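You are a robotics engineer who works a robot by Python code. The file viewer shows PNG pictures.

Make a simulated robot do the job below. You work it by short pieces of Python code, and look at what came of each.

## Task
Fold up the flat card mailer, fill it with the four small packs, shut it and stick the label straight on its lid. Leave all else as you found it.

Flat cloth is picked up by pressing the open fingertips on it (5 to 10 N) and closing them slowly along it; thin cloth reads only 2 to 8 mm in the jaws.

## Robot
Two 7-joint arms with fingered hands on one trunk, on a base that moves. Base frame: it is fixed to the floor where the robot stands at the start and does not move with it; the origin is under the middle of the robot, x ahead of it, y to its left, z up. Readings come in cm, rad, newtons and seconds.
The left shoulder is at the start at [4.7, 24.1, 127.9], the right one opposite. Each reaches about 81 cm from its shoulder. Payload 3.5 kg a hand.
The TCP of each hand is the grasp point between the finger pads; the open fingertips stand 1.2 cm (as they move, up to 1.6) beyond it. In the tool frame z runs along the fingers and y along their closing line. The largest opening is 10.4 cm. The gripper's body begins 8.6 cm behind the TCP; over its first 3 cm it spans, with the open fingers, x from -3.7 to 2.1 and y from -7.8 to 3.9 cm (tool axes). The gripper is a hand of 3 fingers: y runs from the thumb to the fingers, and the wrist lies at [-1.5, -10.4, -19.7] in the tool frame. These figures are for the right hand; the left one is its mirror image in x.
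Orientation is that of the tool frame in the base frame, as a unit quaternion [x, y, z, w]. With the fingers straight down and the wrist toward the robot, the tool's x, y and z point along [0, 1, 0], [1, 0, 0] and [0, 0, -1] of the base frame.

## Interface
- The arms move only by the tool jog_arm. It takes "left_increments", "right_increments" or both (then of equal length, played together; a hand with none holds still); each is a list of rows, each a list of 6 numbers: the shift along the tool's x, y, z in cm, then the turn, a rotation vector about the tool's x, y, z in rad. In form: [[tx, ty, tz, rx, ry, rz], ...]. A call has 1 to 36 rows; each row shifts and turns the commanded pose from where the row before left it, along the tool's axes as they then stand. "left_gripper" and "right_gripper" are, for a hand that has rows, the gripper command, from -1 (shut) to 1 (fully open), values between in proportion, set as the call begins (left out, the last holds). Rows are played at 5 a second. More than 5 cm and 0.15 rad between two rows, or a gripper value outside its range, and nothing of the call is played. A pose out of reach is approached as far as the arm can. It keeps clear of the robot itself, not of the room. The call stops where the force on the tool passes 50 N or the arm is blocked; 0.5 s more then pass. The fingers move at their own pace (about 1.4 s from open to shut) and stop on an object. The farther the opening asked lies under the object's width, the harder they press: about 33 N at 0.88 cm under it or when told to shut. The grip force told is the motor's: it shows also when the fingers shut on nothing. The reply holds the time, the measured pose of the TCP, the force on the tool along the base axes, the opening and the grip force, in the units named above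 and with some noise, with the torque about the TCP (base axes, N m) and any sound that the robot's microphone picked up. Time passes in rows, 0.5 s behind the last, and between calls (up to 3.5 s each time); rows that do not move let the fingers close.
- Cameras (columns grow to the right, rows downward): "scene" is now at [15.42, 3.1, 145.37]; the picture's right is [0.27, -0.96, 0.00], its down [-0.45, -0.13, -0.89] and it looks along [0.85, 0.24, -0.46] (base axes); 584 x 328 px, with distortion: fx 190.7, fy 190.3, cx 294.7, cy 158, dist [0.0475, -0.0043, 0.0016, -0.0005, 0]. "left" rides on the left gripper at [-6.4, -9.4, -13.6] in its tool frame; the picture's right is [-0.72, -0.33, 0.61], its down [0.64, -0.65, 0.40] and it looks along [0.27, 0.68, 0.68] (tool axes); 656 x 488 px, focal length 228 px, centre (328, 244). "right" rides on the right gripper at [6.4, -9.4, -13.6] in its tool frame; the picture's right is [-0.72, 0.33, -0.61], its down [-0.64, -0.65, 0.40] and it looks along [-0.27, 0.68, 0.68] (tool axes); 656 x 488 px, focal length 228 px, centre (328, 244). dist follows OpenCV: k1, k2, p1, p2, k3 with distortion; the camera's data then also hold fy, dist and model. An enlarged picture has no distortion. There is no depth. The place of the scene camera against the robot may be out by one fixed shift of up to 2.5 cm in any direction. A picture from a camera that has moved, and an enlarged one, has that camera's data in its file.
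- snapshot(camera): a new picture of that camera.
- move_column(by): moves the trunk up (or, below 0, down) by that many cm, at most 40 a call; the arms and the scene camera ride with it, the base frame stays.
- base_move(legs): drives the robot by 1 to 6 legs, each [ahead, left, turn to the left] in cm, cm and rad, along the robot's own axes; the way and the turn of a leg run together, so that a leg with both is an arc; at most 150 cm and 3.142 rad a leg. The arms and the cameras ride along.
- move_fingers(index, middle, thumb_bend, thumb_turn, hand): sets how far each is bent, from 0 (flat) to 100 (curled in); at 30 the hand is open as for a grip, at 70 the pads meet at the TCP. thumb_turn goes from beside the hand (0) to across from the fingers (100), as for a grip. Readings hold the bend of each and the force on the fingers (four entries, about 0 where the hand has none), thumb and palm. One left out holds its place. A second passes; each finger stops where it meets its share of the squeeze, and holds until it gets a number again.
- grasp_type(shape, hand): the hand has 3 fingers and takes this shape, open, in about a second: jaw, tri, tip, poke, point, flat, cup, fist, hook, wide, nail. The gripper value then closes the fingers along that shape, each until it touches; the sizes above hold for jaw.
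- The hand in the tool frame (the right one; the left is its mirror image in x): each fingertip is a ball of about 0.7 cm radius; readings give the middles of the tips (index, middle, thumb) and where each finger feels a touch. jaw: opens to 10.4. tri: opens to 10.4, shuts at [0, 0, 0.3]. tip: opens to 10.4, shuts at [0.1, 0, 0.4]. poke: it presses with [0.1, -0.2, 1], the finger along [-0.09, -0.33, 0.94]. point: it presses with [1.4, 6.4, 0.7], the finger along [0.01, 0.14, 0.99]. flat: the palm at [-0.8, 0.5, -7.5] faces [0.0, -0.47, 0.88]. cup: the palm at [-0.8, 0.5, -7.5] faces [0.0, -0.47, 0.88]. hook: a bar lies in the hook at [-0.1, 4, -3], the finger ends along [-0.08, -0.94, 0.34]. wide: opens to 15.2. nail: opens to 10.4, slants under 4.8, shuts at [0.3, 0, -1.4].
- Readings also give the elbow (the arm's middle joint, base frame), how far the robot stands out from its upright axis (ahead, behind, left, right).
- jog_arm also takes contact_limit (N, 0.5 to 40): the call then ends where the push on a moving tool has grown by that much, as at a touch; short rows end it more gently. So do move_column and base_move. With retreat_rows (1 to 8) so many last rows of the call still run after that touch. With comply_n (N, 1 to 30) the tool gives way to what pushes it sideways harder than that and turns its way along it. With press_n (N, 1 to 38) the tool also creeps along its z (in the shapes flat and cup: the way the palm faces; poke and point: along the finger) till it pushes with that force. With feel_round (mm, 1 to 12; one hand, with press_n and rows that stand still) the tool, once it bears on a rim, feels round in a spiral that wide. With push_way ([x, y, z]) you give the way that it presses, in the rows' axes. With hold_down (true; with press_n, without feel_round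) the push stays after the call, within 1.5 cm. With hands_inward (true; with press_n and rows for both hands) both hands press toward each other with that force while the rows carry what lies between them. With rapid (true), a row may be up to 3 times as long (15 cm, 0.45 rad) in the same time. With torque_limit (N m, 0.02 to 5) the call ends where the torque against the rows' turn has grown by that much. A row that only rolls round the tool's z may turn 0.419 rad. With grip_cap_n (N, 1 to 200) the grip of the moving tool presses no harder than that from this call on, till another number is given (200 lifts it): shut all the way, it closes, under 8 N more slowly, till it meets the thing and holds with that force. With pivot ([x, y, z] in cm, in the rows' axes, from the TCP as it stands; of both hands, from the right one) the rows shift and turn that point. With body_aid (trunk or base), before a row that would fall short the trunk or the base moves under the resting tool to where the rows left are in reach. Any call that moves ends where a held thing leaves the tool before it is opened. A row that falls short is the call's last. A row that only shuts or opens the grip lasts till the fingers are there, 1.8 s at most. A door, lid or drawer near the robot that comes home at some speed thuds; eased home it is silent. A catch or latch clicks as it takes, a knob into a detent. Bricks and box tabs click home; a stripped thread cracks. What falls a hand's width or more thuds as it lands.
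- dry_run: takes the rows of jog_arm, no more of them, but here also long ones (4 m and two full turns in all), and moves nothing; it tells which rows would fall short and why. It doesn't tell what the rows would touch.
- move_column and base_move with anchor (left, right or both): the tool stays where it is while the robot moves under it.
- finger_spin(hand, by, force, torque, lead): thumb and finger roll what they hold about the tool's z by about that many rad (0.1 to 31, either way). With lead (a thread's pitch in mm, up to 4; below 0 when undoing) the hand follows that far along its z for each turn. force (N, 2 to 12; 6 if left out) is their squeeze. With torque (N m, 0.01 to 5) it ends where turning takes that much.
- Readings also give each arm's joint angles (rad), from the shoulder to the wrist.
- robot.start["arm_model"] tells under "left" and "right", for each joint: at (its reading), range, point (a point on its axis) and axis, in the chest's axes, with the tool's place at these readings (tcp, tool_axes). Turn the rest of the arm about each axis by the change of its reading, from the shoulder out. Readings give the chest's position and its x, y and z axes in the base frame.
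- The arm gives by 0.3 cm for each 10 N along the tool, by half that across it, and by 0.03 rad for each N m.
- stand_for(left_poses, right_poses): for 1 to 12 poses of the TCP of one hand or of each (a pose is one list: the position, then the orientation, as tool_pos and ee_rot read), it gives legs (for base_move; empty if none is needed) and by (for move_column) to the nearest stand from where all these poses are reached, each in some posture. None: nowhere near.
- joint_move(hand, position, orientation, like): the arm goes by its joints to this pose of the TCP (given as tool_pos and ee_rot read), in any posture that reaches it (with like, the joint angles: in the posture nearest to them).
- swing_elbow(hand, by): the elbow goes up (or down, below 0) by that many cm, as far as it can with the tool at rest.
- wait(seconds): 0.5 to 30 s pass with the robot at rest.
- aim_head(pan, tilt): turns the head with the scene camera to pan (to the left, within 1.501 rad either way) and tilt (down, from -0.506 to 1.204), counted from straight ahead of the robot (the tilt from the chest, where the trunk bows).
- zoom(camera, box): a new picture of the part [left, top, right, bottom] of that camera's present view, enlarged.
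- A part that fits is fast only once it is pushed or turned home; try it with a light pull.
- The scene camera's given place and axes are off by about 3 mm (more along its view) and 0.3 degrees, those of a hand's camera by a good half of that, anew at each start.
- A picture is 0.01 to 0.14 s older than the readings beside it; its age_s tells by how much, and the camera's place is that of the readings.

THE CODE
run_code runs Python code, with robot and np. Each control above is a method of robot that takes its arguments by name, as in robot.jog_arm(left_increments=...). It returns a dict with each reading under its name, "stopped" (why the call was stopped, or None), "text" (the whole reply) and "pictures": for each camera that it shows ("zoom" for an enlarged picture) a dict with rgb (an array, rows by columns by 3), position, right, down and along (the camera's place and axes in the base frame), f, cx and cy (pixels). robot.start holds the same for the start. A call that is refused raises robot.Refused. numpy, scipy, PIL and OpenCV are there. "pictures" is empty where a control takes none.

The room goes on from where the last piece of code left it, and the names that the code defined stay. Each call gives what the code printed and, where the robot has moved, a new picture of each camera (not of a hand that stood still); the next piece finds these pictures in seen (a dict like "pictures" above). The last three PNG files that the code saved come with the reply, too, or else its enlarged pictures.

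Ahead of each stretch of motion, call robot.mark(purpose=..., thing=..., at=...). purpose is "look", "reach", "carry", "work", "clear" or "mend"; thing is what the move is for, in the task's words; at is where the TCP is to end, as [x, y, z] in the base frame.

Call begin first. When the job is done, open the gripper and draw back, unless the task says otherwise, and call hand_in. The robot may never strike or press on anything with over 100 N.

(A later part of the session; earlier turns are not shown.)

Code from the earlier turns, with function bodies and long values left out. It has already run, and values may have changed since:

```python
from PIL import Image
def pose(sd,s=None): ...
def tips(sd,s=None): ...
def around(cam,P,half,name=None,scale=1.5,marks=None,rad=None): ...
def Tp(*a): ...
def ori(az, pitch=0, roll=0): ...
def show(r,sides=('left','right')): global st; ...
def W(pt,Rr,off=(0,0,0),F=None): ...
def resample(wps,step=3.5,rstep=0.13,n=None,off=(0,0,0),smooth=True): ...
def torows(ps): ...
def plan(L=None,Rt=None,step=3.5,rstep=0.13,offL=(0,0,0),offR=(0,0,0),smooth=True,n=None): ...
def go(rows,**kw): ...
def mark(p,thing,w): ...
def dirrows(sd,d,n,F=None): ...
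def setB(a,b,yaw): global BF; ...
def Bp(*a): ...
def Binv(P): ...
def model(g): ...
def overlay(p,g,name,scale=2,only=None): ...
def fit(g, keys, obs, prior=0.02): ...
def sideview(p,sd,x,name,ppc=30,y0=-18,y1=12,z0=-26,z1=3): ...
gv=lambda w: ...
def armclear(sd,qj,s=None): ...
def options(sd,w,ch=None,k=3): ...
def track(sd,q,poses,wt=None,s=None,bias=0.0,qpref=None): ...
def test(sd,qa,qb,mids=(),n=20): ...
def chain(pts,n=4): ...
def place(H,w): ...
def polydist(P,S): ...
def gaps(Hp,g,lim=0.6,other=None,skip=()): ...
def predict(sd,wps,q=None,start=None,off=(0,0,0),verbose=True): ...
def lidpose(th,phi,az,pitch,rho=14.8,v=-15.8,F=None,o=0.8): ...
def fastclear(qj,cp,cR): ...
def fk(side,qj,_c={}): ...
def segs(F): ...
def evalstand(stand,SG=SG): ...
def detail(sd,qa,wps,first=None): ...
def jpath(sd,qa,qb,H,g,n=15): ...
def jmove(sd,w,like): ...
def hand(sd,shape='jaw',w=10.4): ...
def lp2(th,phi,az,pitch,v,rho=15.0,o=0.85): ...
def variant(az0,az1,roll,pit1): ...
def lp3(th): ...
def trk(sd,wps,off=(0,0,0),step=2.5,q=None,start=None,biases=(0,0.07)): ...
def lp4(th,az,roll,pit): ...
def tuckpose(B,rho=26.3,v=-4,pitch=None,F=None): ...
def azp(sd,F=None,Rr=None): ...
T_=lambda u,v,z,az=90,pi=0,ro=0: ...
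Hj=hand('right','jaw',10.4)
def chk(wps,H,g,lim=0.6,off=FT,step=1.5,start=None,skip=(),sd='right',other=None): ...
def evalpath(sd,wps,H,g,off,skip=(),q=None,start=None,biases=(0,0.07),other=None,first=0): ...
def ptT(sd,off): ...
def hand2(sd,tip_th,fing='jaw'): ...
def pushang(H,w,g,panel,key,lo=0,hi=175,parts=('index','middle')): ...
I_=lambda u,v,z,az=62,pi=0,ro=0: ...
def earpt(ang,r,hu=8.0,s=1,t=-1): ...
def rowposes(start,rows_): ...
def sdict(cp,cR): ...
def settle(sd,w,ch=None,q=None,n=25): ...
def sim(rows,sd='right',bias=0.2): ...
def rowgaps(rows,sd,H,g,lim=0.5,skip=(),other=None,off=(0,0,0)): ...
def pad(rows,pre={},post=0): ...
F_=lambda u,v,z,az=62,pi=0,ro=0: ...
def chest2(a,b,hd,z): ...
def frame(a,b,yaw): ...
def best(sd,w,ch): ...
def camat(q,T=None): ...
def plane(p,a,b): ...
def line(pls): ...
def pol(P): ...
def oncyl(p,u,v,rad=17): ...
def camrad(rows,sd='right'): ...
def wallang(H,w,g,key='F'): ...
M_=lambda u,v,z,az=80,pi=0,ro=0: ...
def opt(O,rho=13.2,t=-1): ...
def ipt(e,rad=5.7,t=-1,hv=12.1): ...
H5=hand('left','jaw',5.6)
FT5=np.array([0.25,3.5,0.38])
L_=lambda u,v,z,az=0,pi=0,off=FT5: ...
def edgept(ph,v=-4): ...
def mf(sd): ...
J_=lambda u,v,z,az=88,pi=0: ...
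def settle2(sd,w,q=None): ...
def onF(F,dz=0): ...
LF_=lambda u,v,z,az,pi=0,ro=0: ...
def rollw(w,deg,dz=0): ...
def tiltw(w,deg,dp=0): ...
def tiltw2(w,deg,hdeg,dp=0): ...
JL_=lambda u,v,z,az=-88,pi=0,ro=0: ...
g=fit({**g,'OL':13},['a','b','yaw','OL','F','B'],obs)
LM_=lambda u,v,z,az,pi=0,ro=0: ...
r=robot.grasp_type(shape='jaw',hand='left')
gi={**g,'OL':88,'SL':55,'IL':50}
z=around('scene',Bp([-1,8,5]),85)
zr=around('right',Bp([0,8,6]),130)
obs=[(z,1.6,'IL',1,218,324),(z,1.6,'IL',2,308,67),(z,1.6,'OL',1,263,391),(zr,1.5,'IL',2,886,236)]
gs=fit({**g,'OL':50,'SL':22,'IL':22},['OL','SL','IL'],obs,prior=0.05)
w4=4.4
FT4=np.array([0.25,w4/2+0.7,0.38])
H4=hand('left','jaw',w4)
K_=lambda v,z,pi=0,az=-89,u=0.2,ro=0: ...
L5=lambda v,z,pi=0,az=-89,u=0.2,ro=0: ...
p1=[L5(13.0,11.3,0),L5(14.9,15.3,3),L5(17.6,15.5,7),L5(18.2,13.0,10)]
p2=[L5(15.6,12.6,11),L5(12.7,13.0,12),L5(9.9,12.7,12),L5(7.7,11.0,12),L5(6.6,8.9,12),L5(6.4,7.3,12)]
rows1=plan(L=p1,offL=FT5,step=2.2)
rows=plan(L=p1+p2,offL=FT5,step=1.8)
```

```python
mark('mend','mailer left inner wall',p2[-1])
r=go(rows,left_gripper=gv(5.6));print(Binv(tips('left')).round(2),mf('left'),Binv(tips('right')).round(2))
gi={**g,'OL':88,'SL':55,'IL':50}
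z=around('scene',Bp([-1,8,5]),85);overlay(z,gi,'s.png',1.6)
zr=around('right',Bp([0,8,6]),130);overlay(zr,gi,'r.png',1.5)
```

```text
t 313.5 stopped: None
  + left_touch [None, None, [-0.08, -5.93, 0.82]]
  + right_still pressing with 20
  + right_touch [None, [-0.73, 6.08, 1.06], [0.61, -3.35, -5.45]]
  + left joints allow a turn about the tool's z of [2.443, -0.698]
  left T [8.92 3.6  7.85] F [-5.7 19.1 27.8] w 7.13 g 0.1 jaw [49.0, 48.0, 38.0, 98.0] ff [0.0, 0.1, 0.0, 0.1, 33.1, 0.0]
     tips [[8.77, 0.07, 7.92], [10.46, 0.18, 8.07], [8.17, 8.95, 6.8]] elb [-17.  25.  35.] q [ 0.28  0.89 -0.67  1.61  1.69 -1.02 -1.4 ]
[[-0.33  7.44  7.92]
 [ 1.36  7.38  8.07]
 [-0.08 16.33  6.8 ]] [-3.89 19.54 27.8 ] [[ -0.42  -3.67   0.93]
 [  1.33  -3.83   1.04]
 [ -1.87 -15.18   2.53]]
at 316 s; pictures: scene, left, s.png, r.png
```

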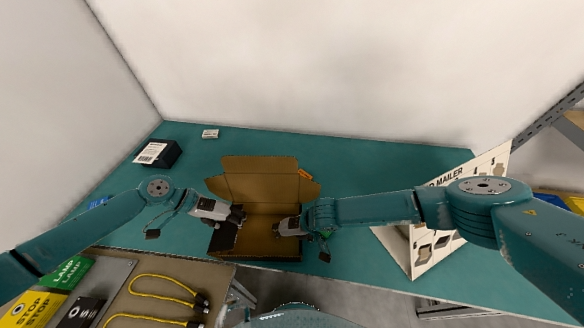

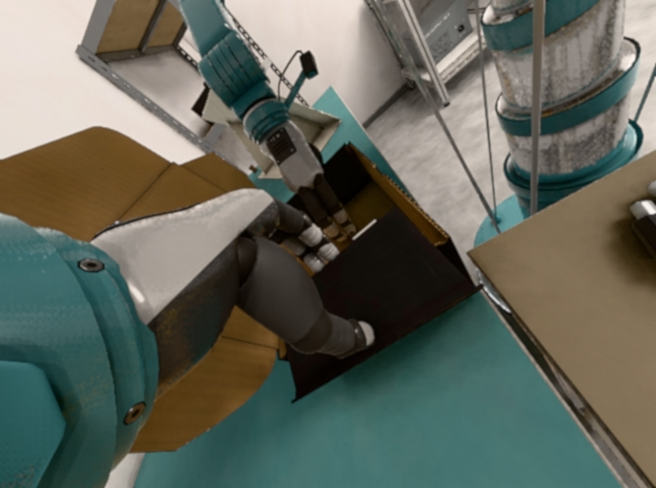

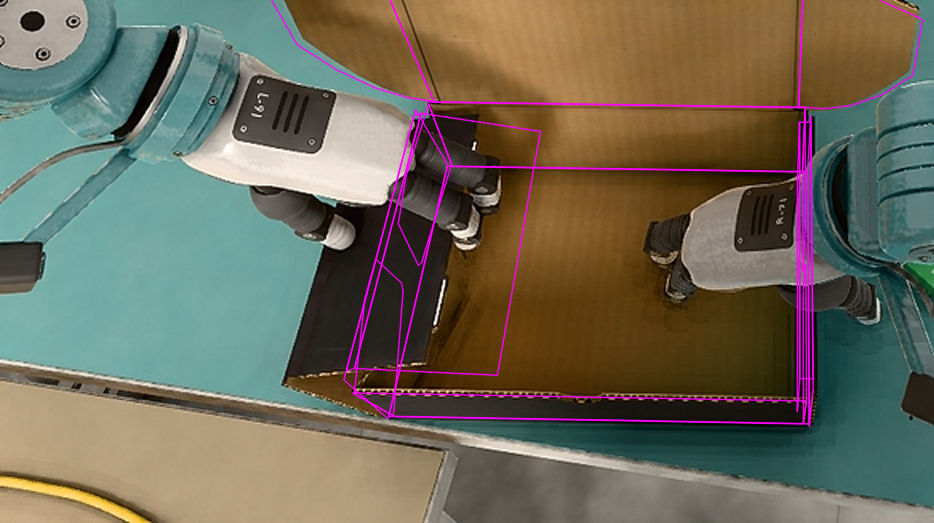

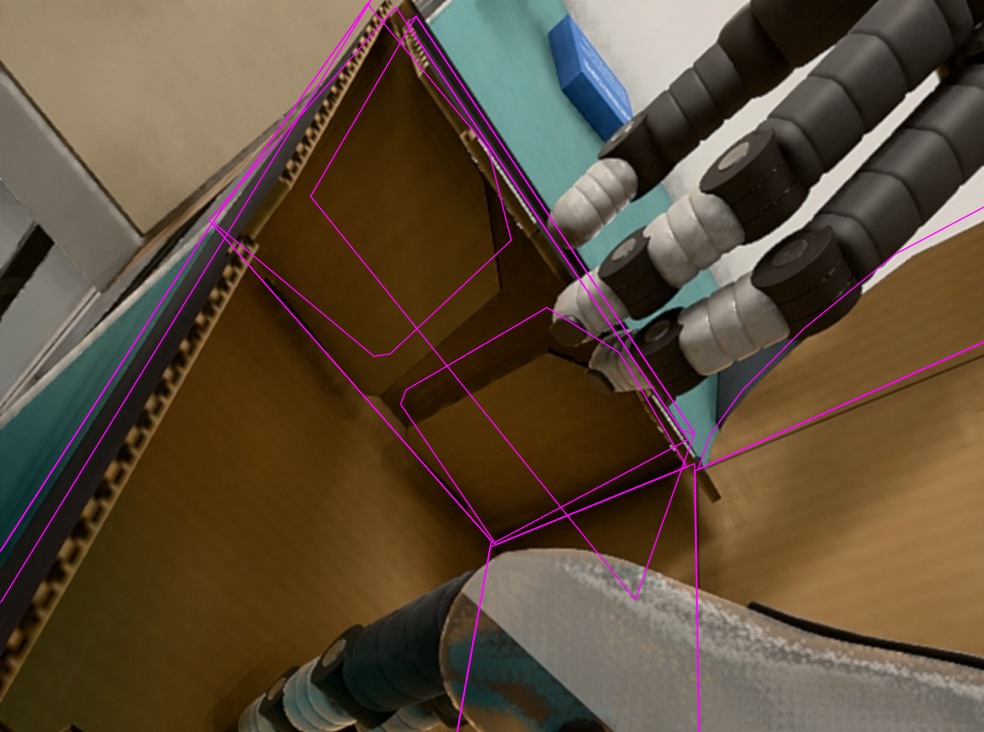

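```python
obs=[(z,1.6,'IL',1,424,363),(z,1.6,'IL',2,478,116),(z,1.6,'OL',1,285,386),(zr,1.5,'IL',2,717,498),(zr,1.5,'FL',3,499,289),(zr,1.5,'FL',2,372,397),(zr,1.5,'BL',3,549,352),(zr,1.5,'BL',2,410,418)]
gs=fit({**g,'OL':55,'SL':60,'IL':60},['OL','SL','IL','FL','BL','F','B'],obs,prior=0.05)
overlay(zr,gs,'r.png',1.5);overlay(z,gs,'s.png',1.6)
for k in ('OL','SL','IL'): print(k,Binv(Tp(model(gs)[k][1])).round(2))
def plan0(sd,w0,ws,step=2,rstep=0.13,off=(0,0,0),n=None,smooth=True):
    n=n or len(resample([w0]+list(ws),step,rstep,None,off,smooth))-1
    return {sd+'_increments':np.array(torows(resample([w0]+list(ws),step,rstep,n,off,smooth))).tolist()}
```

```text
{'OL': 62.07, 'SL': 63.53, 'IL': 44.37, 'FL': 100.17, 'BL': 102.89, 'F': 86.66, 'B': 82.56} err [0.1  0.19 0.15 0.27 0.02 0.06 0.23 0.19]
OL [-7.85 15.76  6.83]
SL [-7.4  15.35  7.4 ]
IL [-7.15  8.11  8.68]
at 316 s; pictures: r.png, s.png
```

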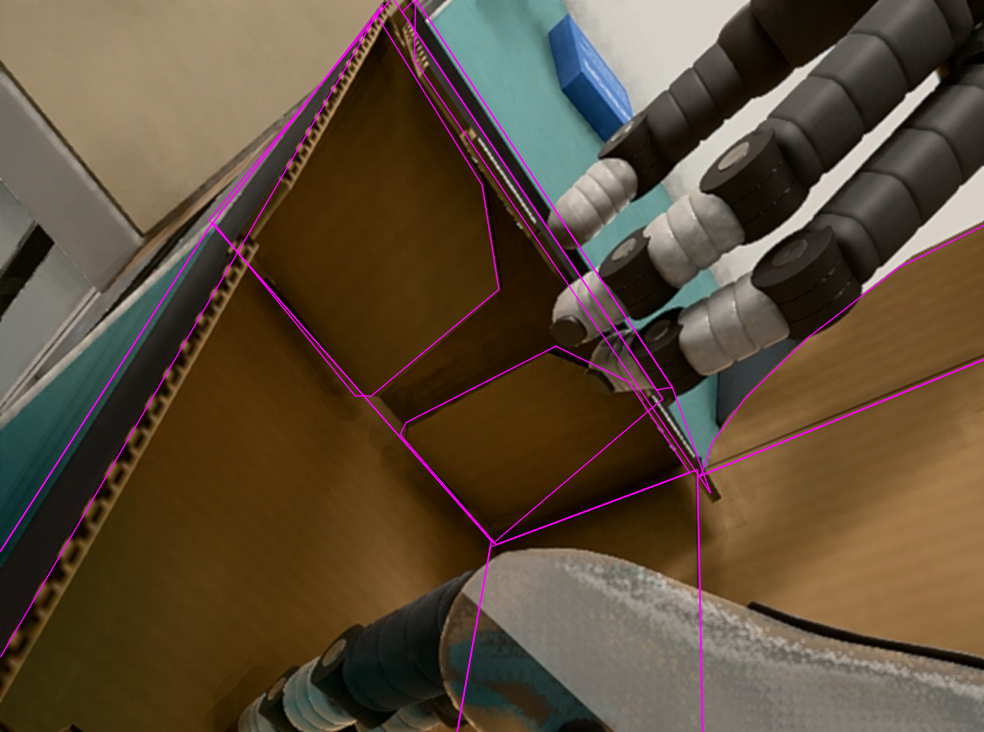

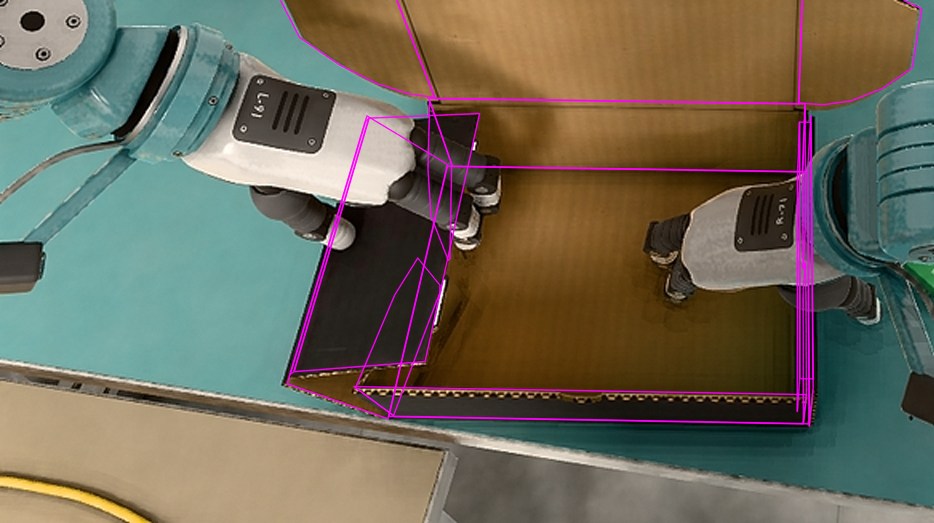

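```python
TH=np.array([0,-3.4,0.3]);T_=lambda v,z,pi,az=-89,u=-0.1,ro=0:W([u,v,z],ori(az,pi,ro),TH,BF)
c0=p2[-1];print(Binv(c0[0]+c0[1].apply(TH)))
ws=[T_(14.0,6.2,25),T_(15.9,6.7,30),T_(17.8,6.7,31),T_(18.2,5.4,31)]
rows=plan0('left',c0,ws,step=1.6,off=TH);print(len(rows['left_increments']));sim(rows,'left');print(settle2('left',ws[-1]))
mark('mend','mailer left inner wall',ws[-1])
r=go(rows,left_gripper=gv(5.15));print(Binv(tips('left')).round(2),mf('left'),Binv(tips('right')).round(2))
z=around('scene',Bp([-1,8,5]),85,'s.png',1.6)
zr=around('right',Bp([0,8,6]),130,'r.png',1.5)
```

```text
[-0.17 13.16  5.94]
6
left rows 6 card 99.0 margin 0.46 end [ 0.14  0.63 -0.08  1.21  1.78 -1.54 -1.82] [-18.  20.  30.]
('d52 c99 m0.29 e0.0', array([ 0.18,  0.45,  0.13,  1.11,  1.57, -1.72, -1.88]), array([-17.,  16.,  28.]))
t 318.8 stopped: None
  + left_touch [None, [0.67, 3.18, 1.17], [-0.13, -3.84, 1.14]]
  + right_still pressing with 20
  + right_touch [None, [-0.61, 6.21, 1.04], [0.54, -3.27, -5.4]]
  + left joints allow a turn about the tool's z of [1.396, -1.222]
  left T [8.29 8.15 7.54] F [0.1 3.1 3.8] w 5.22 g 0.1 jaw [49.0, 50.0, 50.0, 100.0] ff [0.0, 1.5, 0.1, 0.0, 4.4, 0.0]
     tips [[8.14, 4.91, 8.84], [9.71, 5.28, 8.94], [8.01, 10.95, 5.5]] elb [-16.  24.  33.] q [ 0.25  0.79 -0.49  1.11  2.15 -1.37 -1.99]
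[[-0.49 12.31  8.84]
 [ 1.1  12.53  8.94]
 [-0.05 18.34  5.5 ]] [0.36 3.08 3.8 ] [[ -0.53  -3.85   0.85]
 [  1.15  -4.02   1.  ]
 [ -1.91 -15.37   2.46]]
at 319 s; pictures: scene, right, left, s.png, r.png
```

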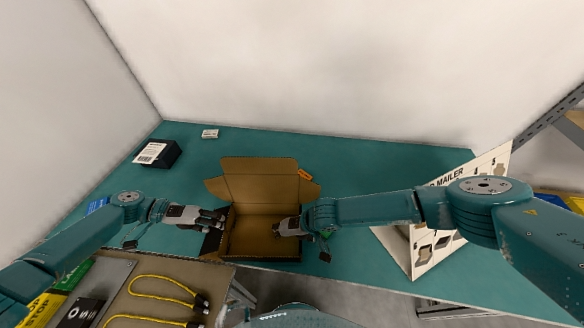

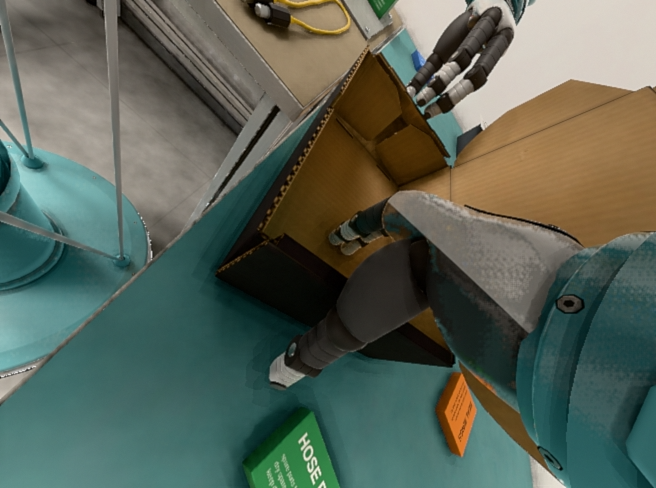

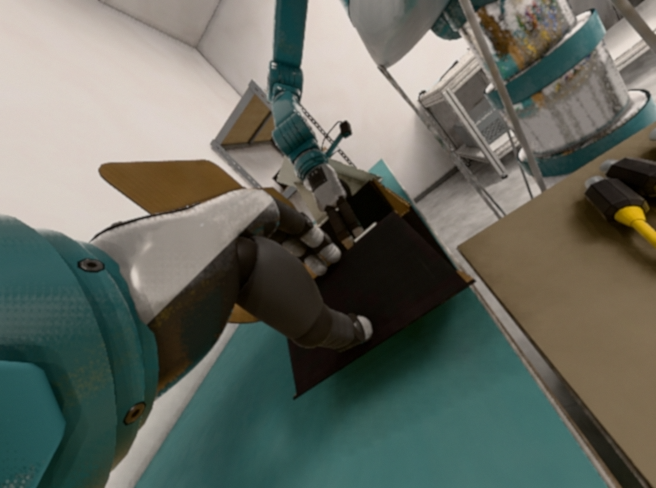

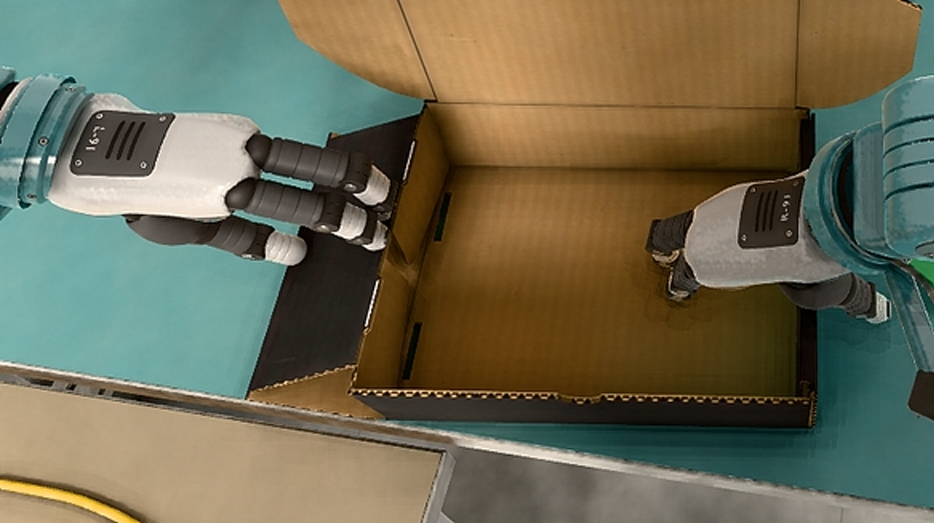

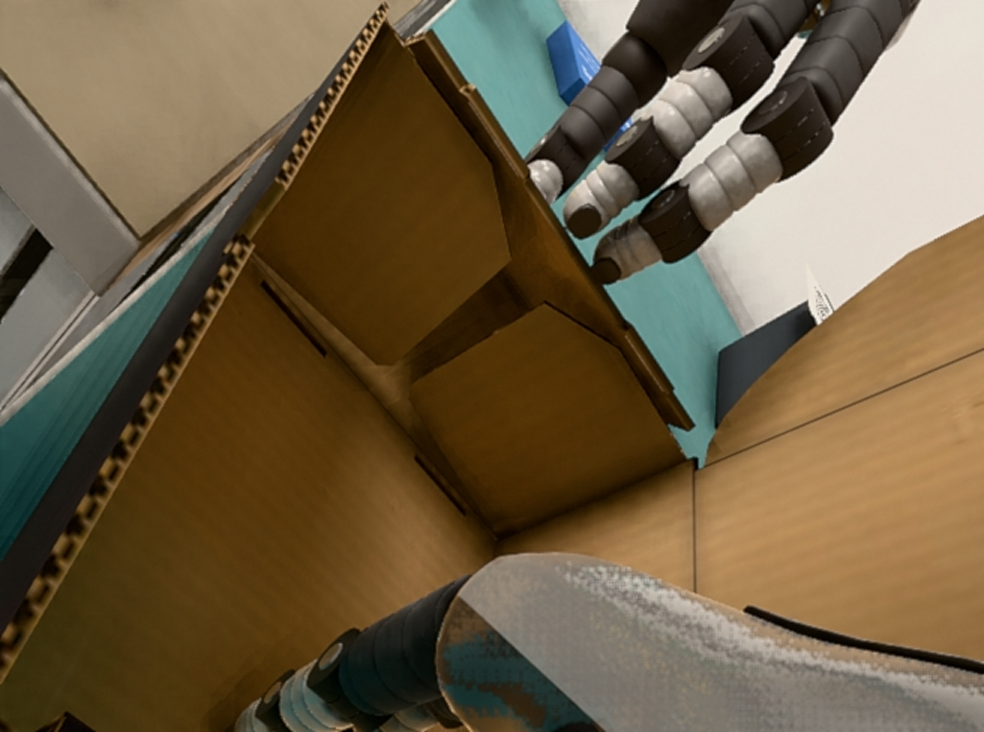

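```python
ws=[T_(19.0,6.9,31),T_(19.9,6.6,31),T_(19.4,5.6,31),T_(17.8,5.4,31),T_(15.5,5.5,31),T_(13.3,5.6,31)]
rows=plan(L=ws,offL=TH,step=1.0);print(len(rows['left_increments']));sim(rows,'left')
mark('work','mailer left side',ws[-1])
r=go(rows,contact_limit=10);print(Binv(tips('left')).round(2),mf('left'),Binv(tips('right')).round(2))
z=around('scene',Bp([-1,8,5]),85,'s.png',1.6)
zr=around('right',Bp([0,8,6]),130,'r.png',1.5)
```

```text
10
left rows 10 card 99.0 margin 0.37 end [ 0.13  0.42  0.04  1.25  1.6  -1.6  -1.79] [-18.  15.  27.]
t 323.3 stopped: None
  + left_touch [None, [0.84, 3.22, 1.44], [0.06, -2.9, 0.6]]
  + right_still pressing with 20
  + right_touch [None, [-0.65, 6.22, 1.2], [0.55, -3.37, -5.35]]
  + left joints allow a turn about the tool's z of [1.745, -1.047]
  left T [8.62 3.01 7.5 ] F [1.  1.5 1.6] w 5.2 g 0.2 jaw [51.0, 50.0, 50.0, 100.0] ff [0.1, 0.7, 0.0, 0.1, 1.7, 0.0]
     tips [[8.34, -0.11, 8.86], [10.05, 0.13, 8.87], [8.34, 5.82, 5.49]] elb [-17.  23.  32.] q [ 0.22  0.76 -0.54  1.26  2.11 -1.23 -1.9 ]
[[-0.77  7.29  8.86]
 [ 0.96  7.37  8.87]
 [-0.21 13.2   5.49]] [1.09 1.41 1.6 ] [[ -0.52  -3.75   0.98]
 [  1.17  -3.95   1.16]
 [ -1.86 -14.81   2.39]]
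at 326 s; pictures: scene, right, left, s.png, r.png
```

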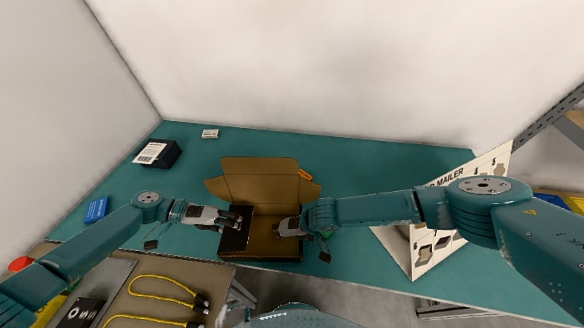

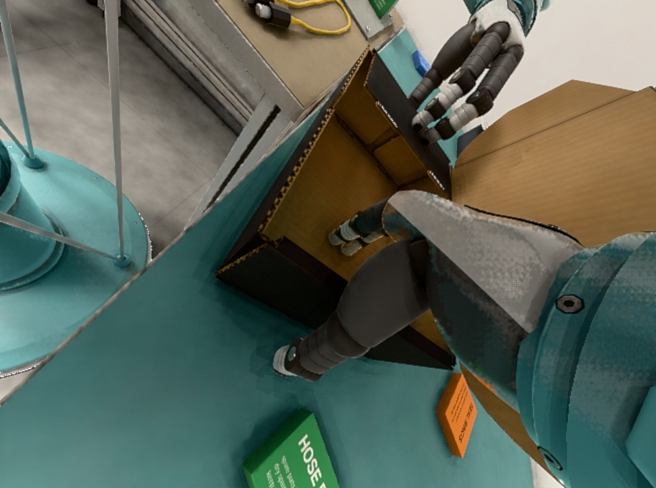

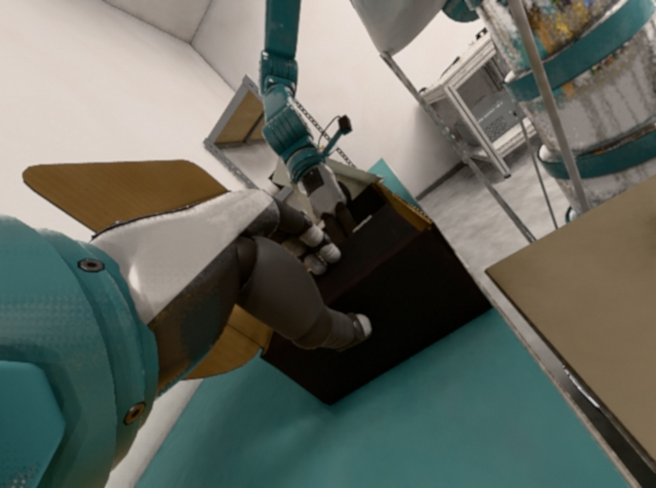

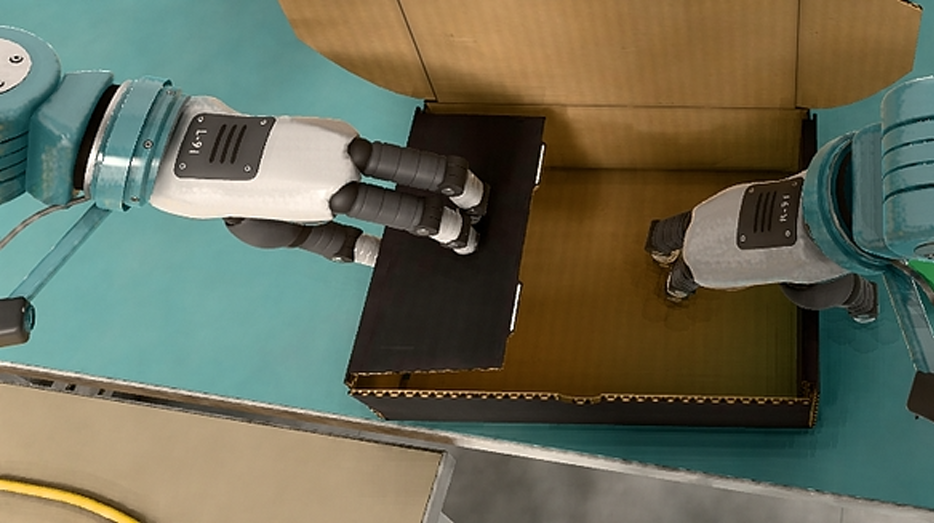

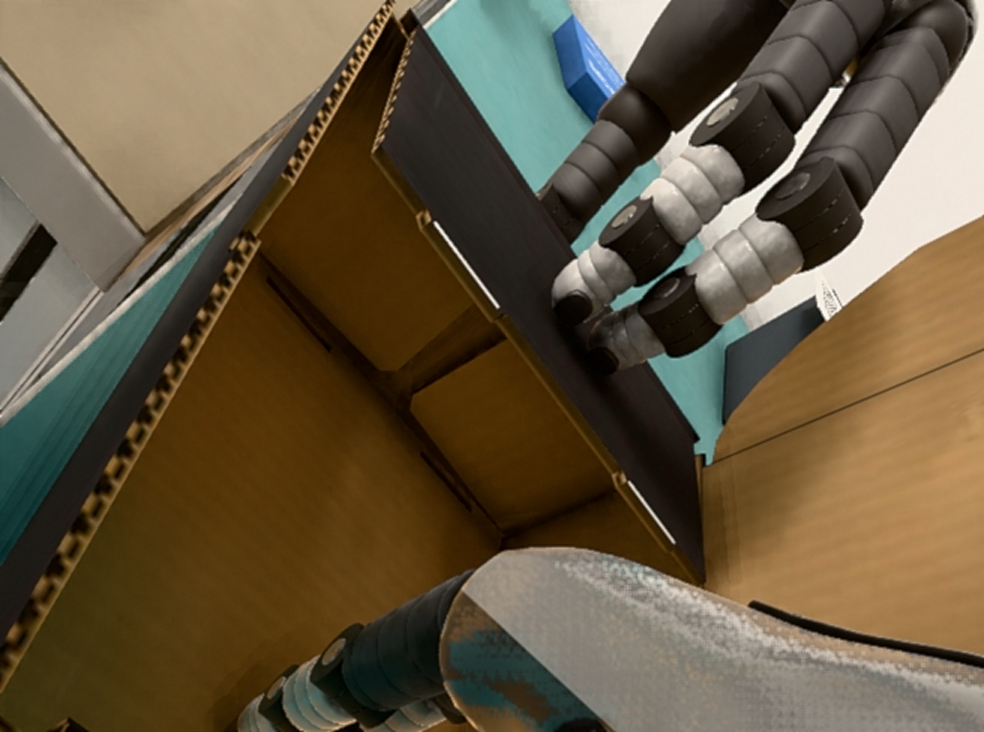

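```python
ws=[T_(13.25,5.2,18),T_(13.25,4.3,6)]
rows=plan(L=ws,offL=TH,step=1.2,rstep=0.09);print(len(rows['left_increments']))
mark('work','mailer left inner wall',ws[-1])
r=go(rows,contact_limit=15);print(Binv(tips('left')).round(2),mf('left'))
zr=around('right',Bp([0,8,5]),130,'r0.png',1.5)
if r['stopped'] is None:
    PCL=np.array([0.1,-0.22,0.4]);P_=lambda v,z,pi=0,ro=0,u=0.0,az=-89.5:W([u,v,z],ori(az,pi,ro),PCL,BF)
    print(Binv(pose('left')[0]+pose('left')[1].apply(PCL)))
    ws=[P_(10.9,3.9,3),P_(11.6,3.0,1),P_(11.9,2.6,0)]
    rows=pad(plan(L=ws,offL=PCL,n=6),post=4)
    mark('work','mailer left inner wall',ws[-1])
    r=go(rows,left_gripper=-1,grip_cap_n=20);print(Binv(tips('left')).round(2),mf('left'))
z=around('scene',Bp([-1,8,5]),85,'s.png',1.6)
zr=around('right',Bp([0,10,3]),110,'r.png',1.5)
```

```text
5
t 328.6 stopped: None
  + left_touch [None, [1.45, 3.15, 1.05], None]
  + right_still pressing with 20
  + right_touch [None, [-0.7, 6.13, 1.18], [0.65, -3.43, -5.42]]
  + left joints allow a turn about the tool's z of [2.618, -2.269]
  left T [8.93 2.62 4.88] F [ 0.4 -1.   2.4] w 5.17 g 0.1 jaw [51.0, 50.0, 50.0, 100.0] ff [0.0, 1.8, 0.1, 0.1, 0.0, 0.0]
     tips [[8.68, -0.79, 4.84], [10.39, -0.56, 4.86], [8.58, 6.01, 4.23]] elb [-15.  24.  33.] q [ 0.32  0.83 -0.75  1.54  1.62 -0.99 -1.4 ]
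[[-0.5   6.59  4.84]
 [ 1.23  6.66  4.86]
 [ 0.05 13.36  4.23]] [ 0.27 -1.07  2.4 ]
[ 0.17 10.13  4.46]
t 332.4 stopped: None
  + left_mean force [-0.1, -0.3, 1.59]
  + left_touch [[-0.63, 2.19, 0.53], None, [0.05, -0.6, 0.07]]
  + right_mean force [-1.53, -3.04, 20.57]
  + right_still pressing with 20
  + right_touch [None, [-0.68, 6.13, 1.09], [0.58, -3.41, -5.46]]
  + left joints allow a turn about the tool's z of [2.967, -2.269]
  left T [8.51 4.45 2.93] F [-0.3  3.7  0.4] w 3.52 g 20.5 jaw [55.0, 53.0, 64.0, 100.0] ff [2.3, 0.0, 0.0, 0.1, 7.7, 0.0]
     tips [[8.21, 1.73, 2.58], [9.94, 1.61, 2.59], [8.37, 5.67, 2.88]] elb [-15.  24.  34.] q [ 0.34  0.83 -0.79  1.53  1.5  -0.98 -1.34]
[[-0.73  9.14  2.58]
 [ 0.98  8.86  2.59]
 [-0.2  13.05  2.88]] [-0.02 -0.32  1.59]
at 335 s; pictures: scene, left, r0.png, s.png, r.png
```

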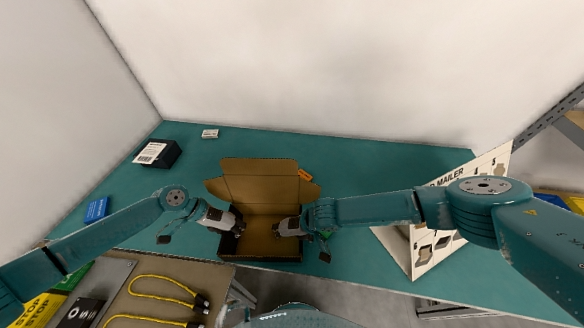

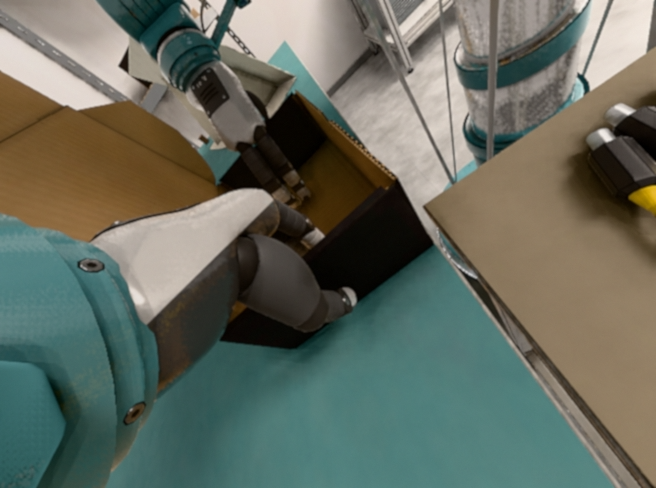

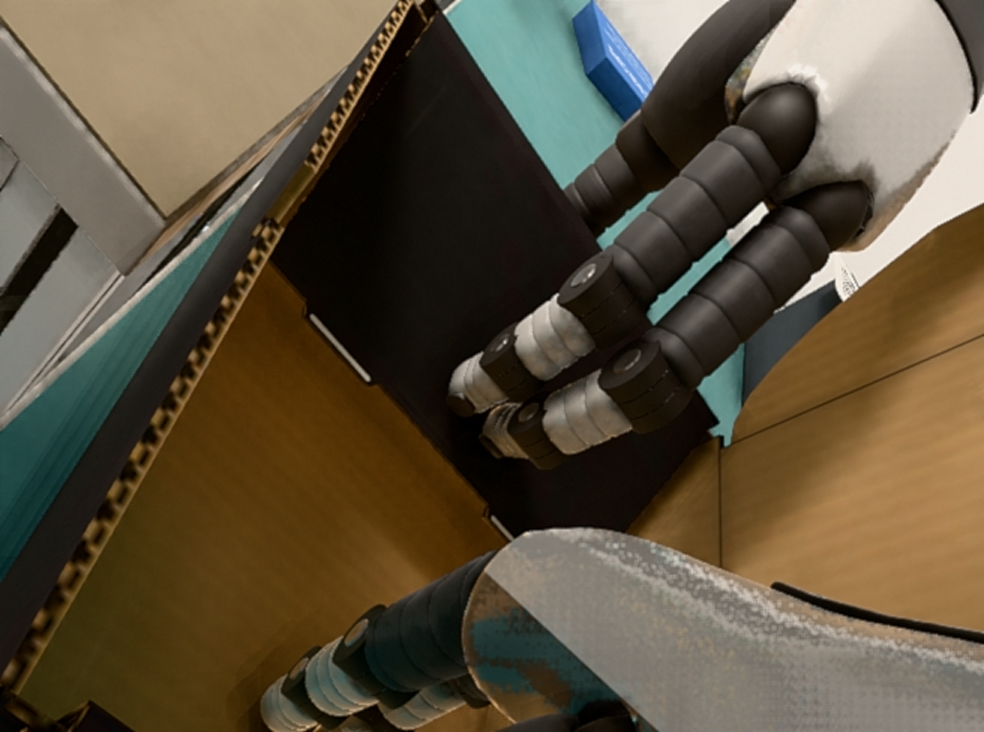

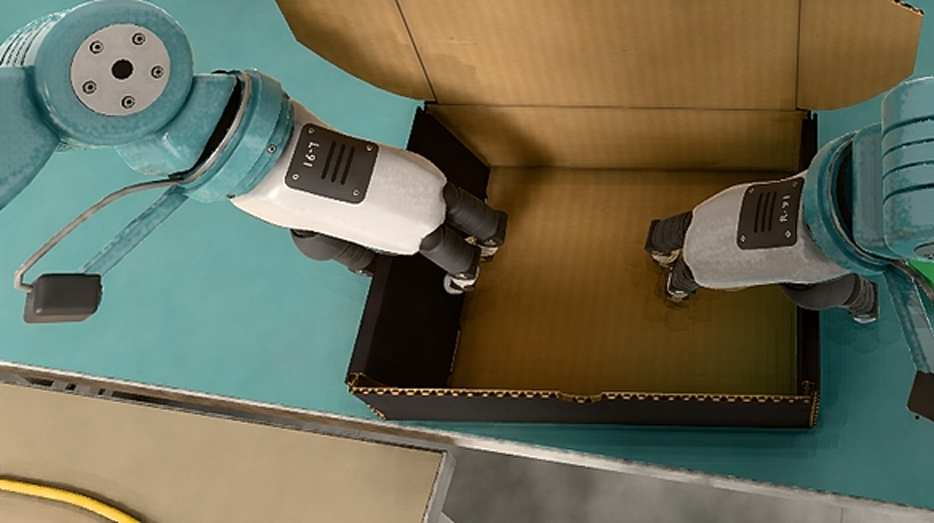

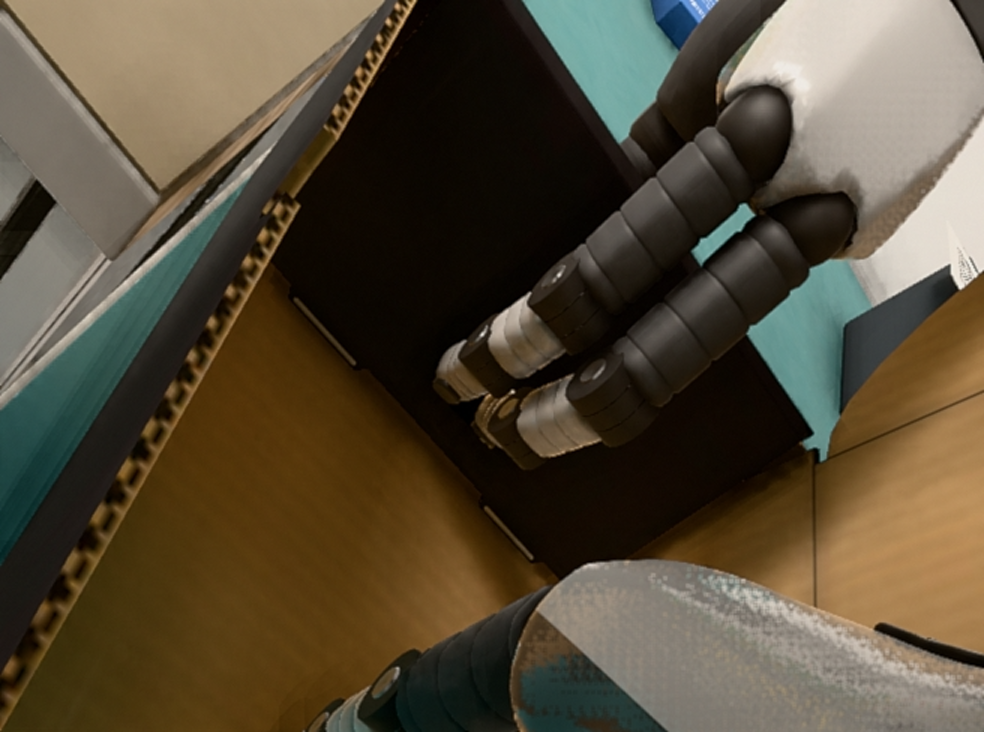

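```python
r=robot.snapshot(camera='left');print([k for k in r])
if 'left_bend' in r: show(r,['left']);print(Binv(tips('left')).round(2))
```

```text
['stopped', 'text', 'taken', 'pictures']
at 337 s; pictures: none, as the robot has not moved
```

```python
rows=pad({'left_increments':dirrows('left',[0,0.3,0],2,BF)},post=4)
r=go(rows,left_gripper=-1,grip_cap_n=26);print(Binv(tips('left')).round(2),mf('left'))
z=around('scene',Bp([-1,8,5]),60,'s.png',1.6)
zr=around('right',Bp([0,10,3]),110,'r.png',1.5)
```

```text
t 340.9 stopped: None
  + left_mean force [0.08, 2.89, 0.78]
  + left_touch [[-0.56, 1.98, 0.58], [1.12, 2.01, 0.38], [-0.17, -0.6, 0.19]]
  + right_mean force [-2.18, -4.36, 21.36]
  + right_still pressing with 20
  + right_touch [None, [-0.75, 6.27, 1.17], [0.63, -3.2, -5.42]]
  + left joints allow a turn about the tool's z of [2.967, -2.269]
  left T [8.62 4.7  3.03] F [-0.1  3.2  1.3] w 2.58 g 25.8 jaw [57.0, 57.0, 64.0, 100.0] ff [12.4, 4.8, 0.0, 0.0, 21.4, 0.0]
     tips [[8.32, 2.29, 2.72], [9.98, 2.33, 2.94], [8.46, 5.6, 2.89]] elb [-15.  24.  34.] q [ 0.34  0.84 -0.79  1.52  1.51 -0.99 -1.35]
[[-0.57  9.69  2.72]
 [ 1.09  9.57  2.94]
 [-0.11 12.97  2.89]] [-0.63  2.82  0.78]
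at 344 s; pictures: scene, left, s.png, r.png
```

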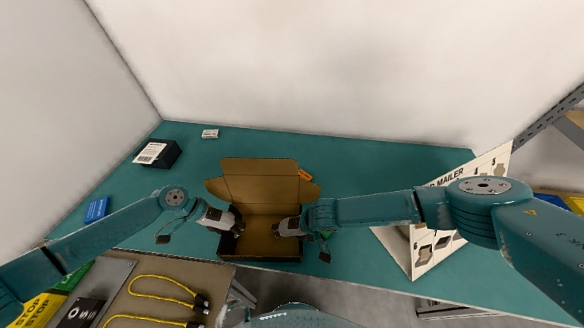

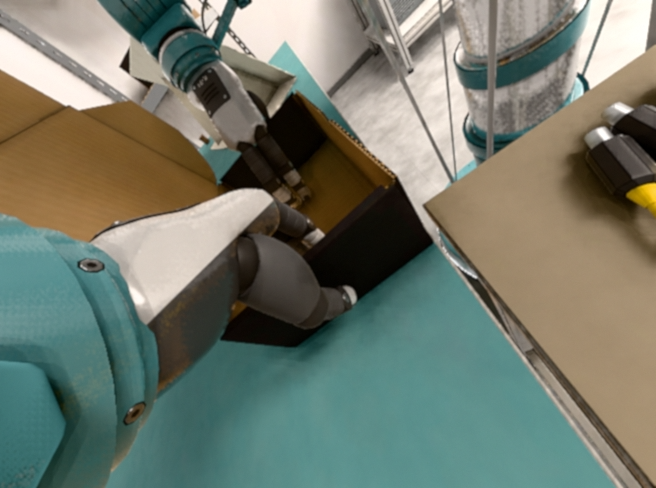

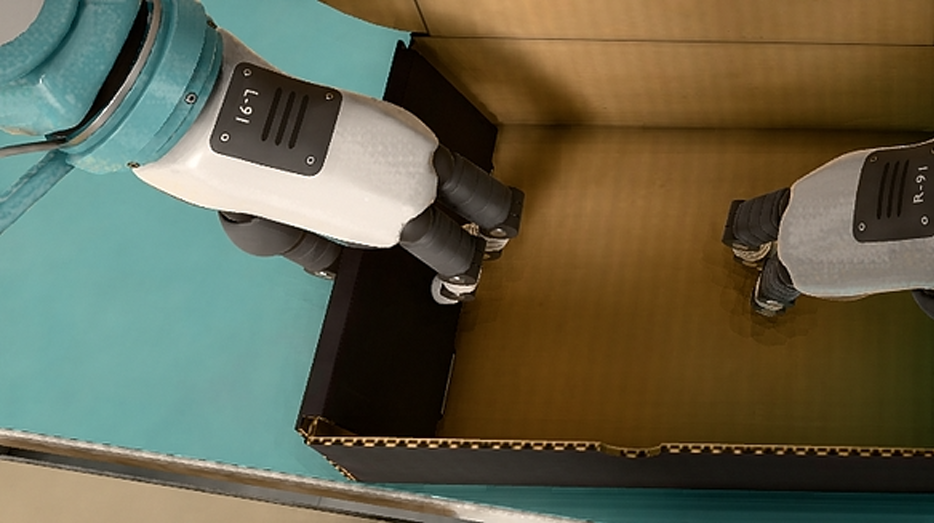

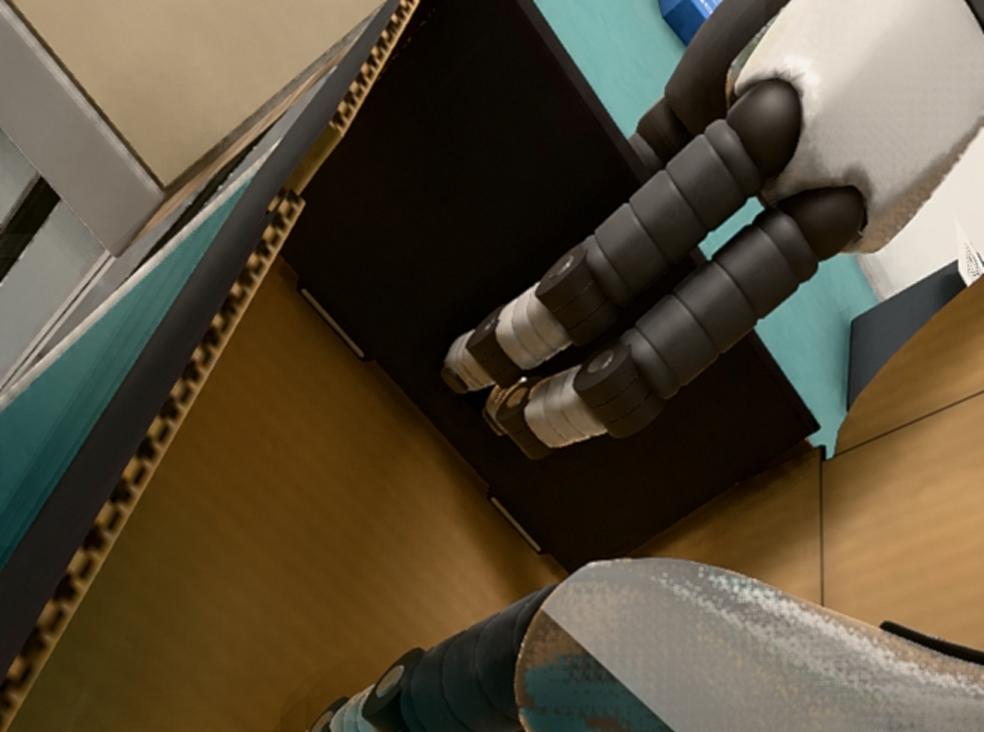

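```python
gi={**g,'OL':90,'SL':80,'IL':87}
zr=around('right',Bp([0,10.5,0.5]),55,'r.png',1.5)
z=around('scene',Bp([-5,11,4]),25,'s.png',1.6)
zl=around('left',Bp([-7,11.5,6]),60,'l.png',1.5)
from PIL import ImageEnhance
for n in ('r','s','l'):
    im=np.asarray(Image.open(n+'.png')).astype(float)/255;Image.fromarray((im**0.55*255).astype('uint8')).save(n+'.png')
```

```text
at 349 s; pictures: r.png, s.png, l.png
```

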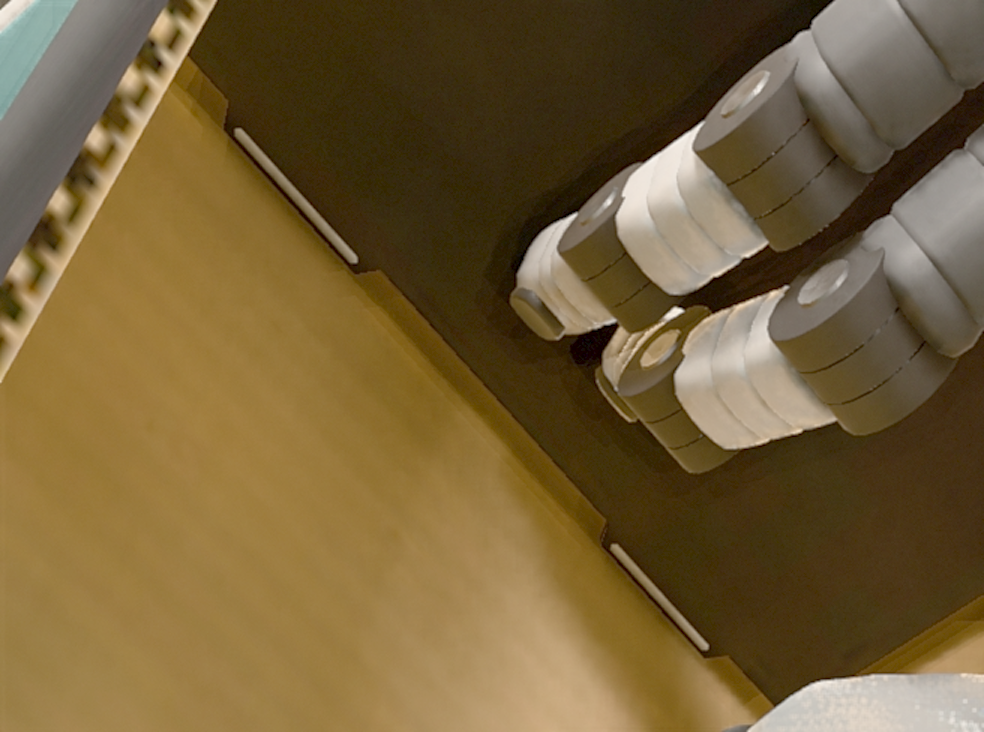

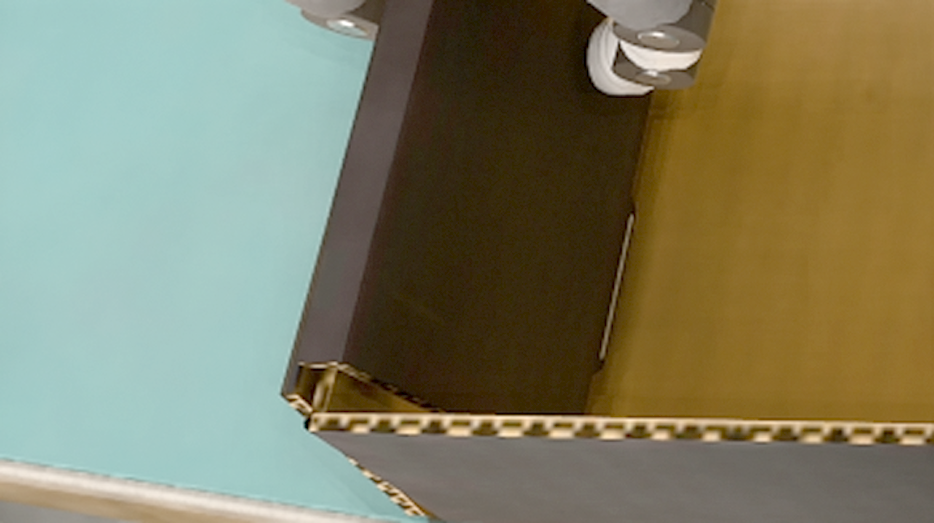

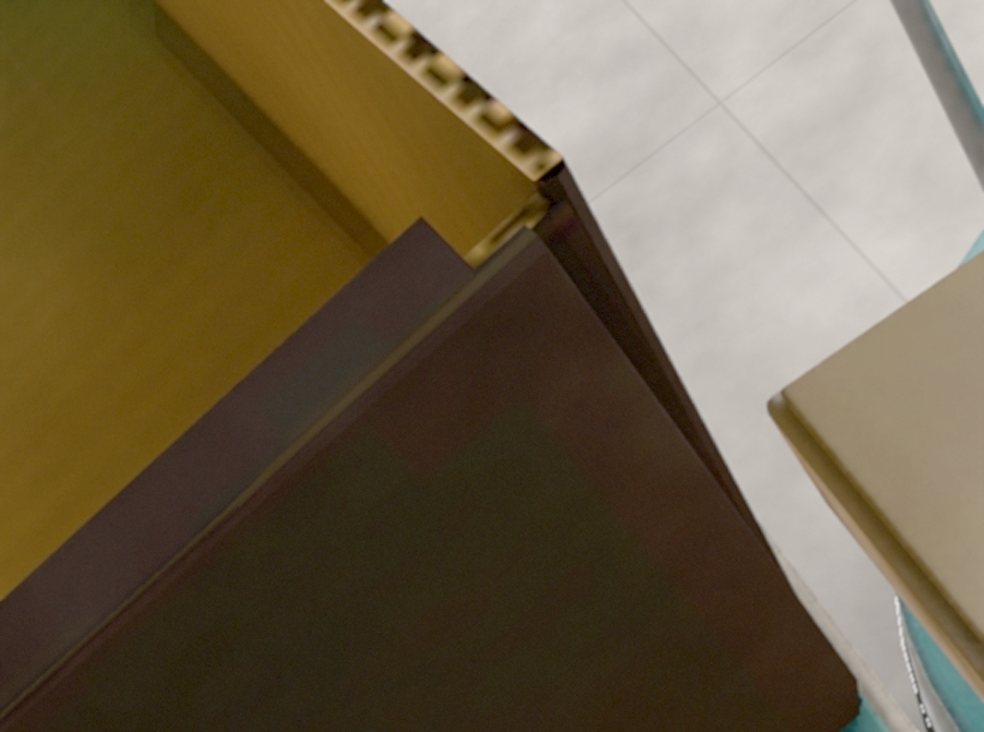

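```python
rows=pad({'left_increments':dirrows('left',[0,0.45,0.3],3,BF)},post=4)
r=go(rows,left_gripper=-1,grip_cap_n=36);print(Binv(tips('left')).round(2),mf('left'))
def gam(*ns,gm=0.55):
    for n in ns:
        im=np.asarray(Image.open(n)).astype(float)/255;Image.fromarray((im**gm*255).astype('uint8')).save(n)
zr=around('right',Bp([0,11,0.5]),55,'r.png',1.5);gam('r.png')
```

```text
t 353.3 stopped: None
  + left_mean force [0.84, 4.03, -4.17]
  + left_touch [[-0.59, 1.22, 0.21], [1.08, 1.23, 0.13], [-0.11, 0.31, 0.23]]
  + right_mean force [-1.53, -3.7, 20.75]
  + right_still pressing with 20
  + right_touch [None, [-0.75, 6.17, 1.13], None]
  + left joints allow a turn about the tool's z of [2.967, -2.269]
  left T [8.41 5.41 2.97] F [-1.   3.5 -4.4] w 1.29 g 33.5 jaw [65.0, 64.0, 71.0, 100.0] ff [14.7, 6.4, 0.0, 0.0, 25.1, 0.0]
     tips [[7.96, 3.77, 2.75], [9.73, 3.85, 2.77], [8.29, 5.61, 2.74]] elb [-15.  24.  35.] q [ 0.33  0.85 -0.79  1.52  1.52 -0.99 -1.36]
[[-0.78 11.2   2.75]
 [ 0.99 11.11  2.77]
 [-0.27 12.99  2.74]] [-0.17  4.11 -4.17]
at 354 s; pictures: scene, right, left, r.png
```

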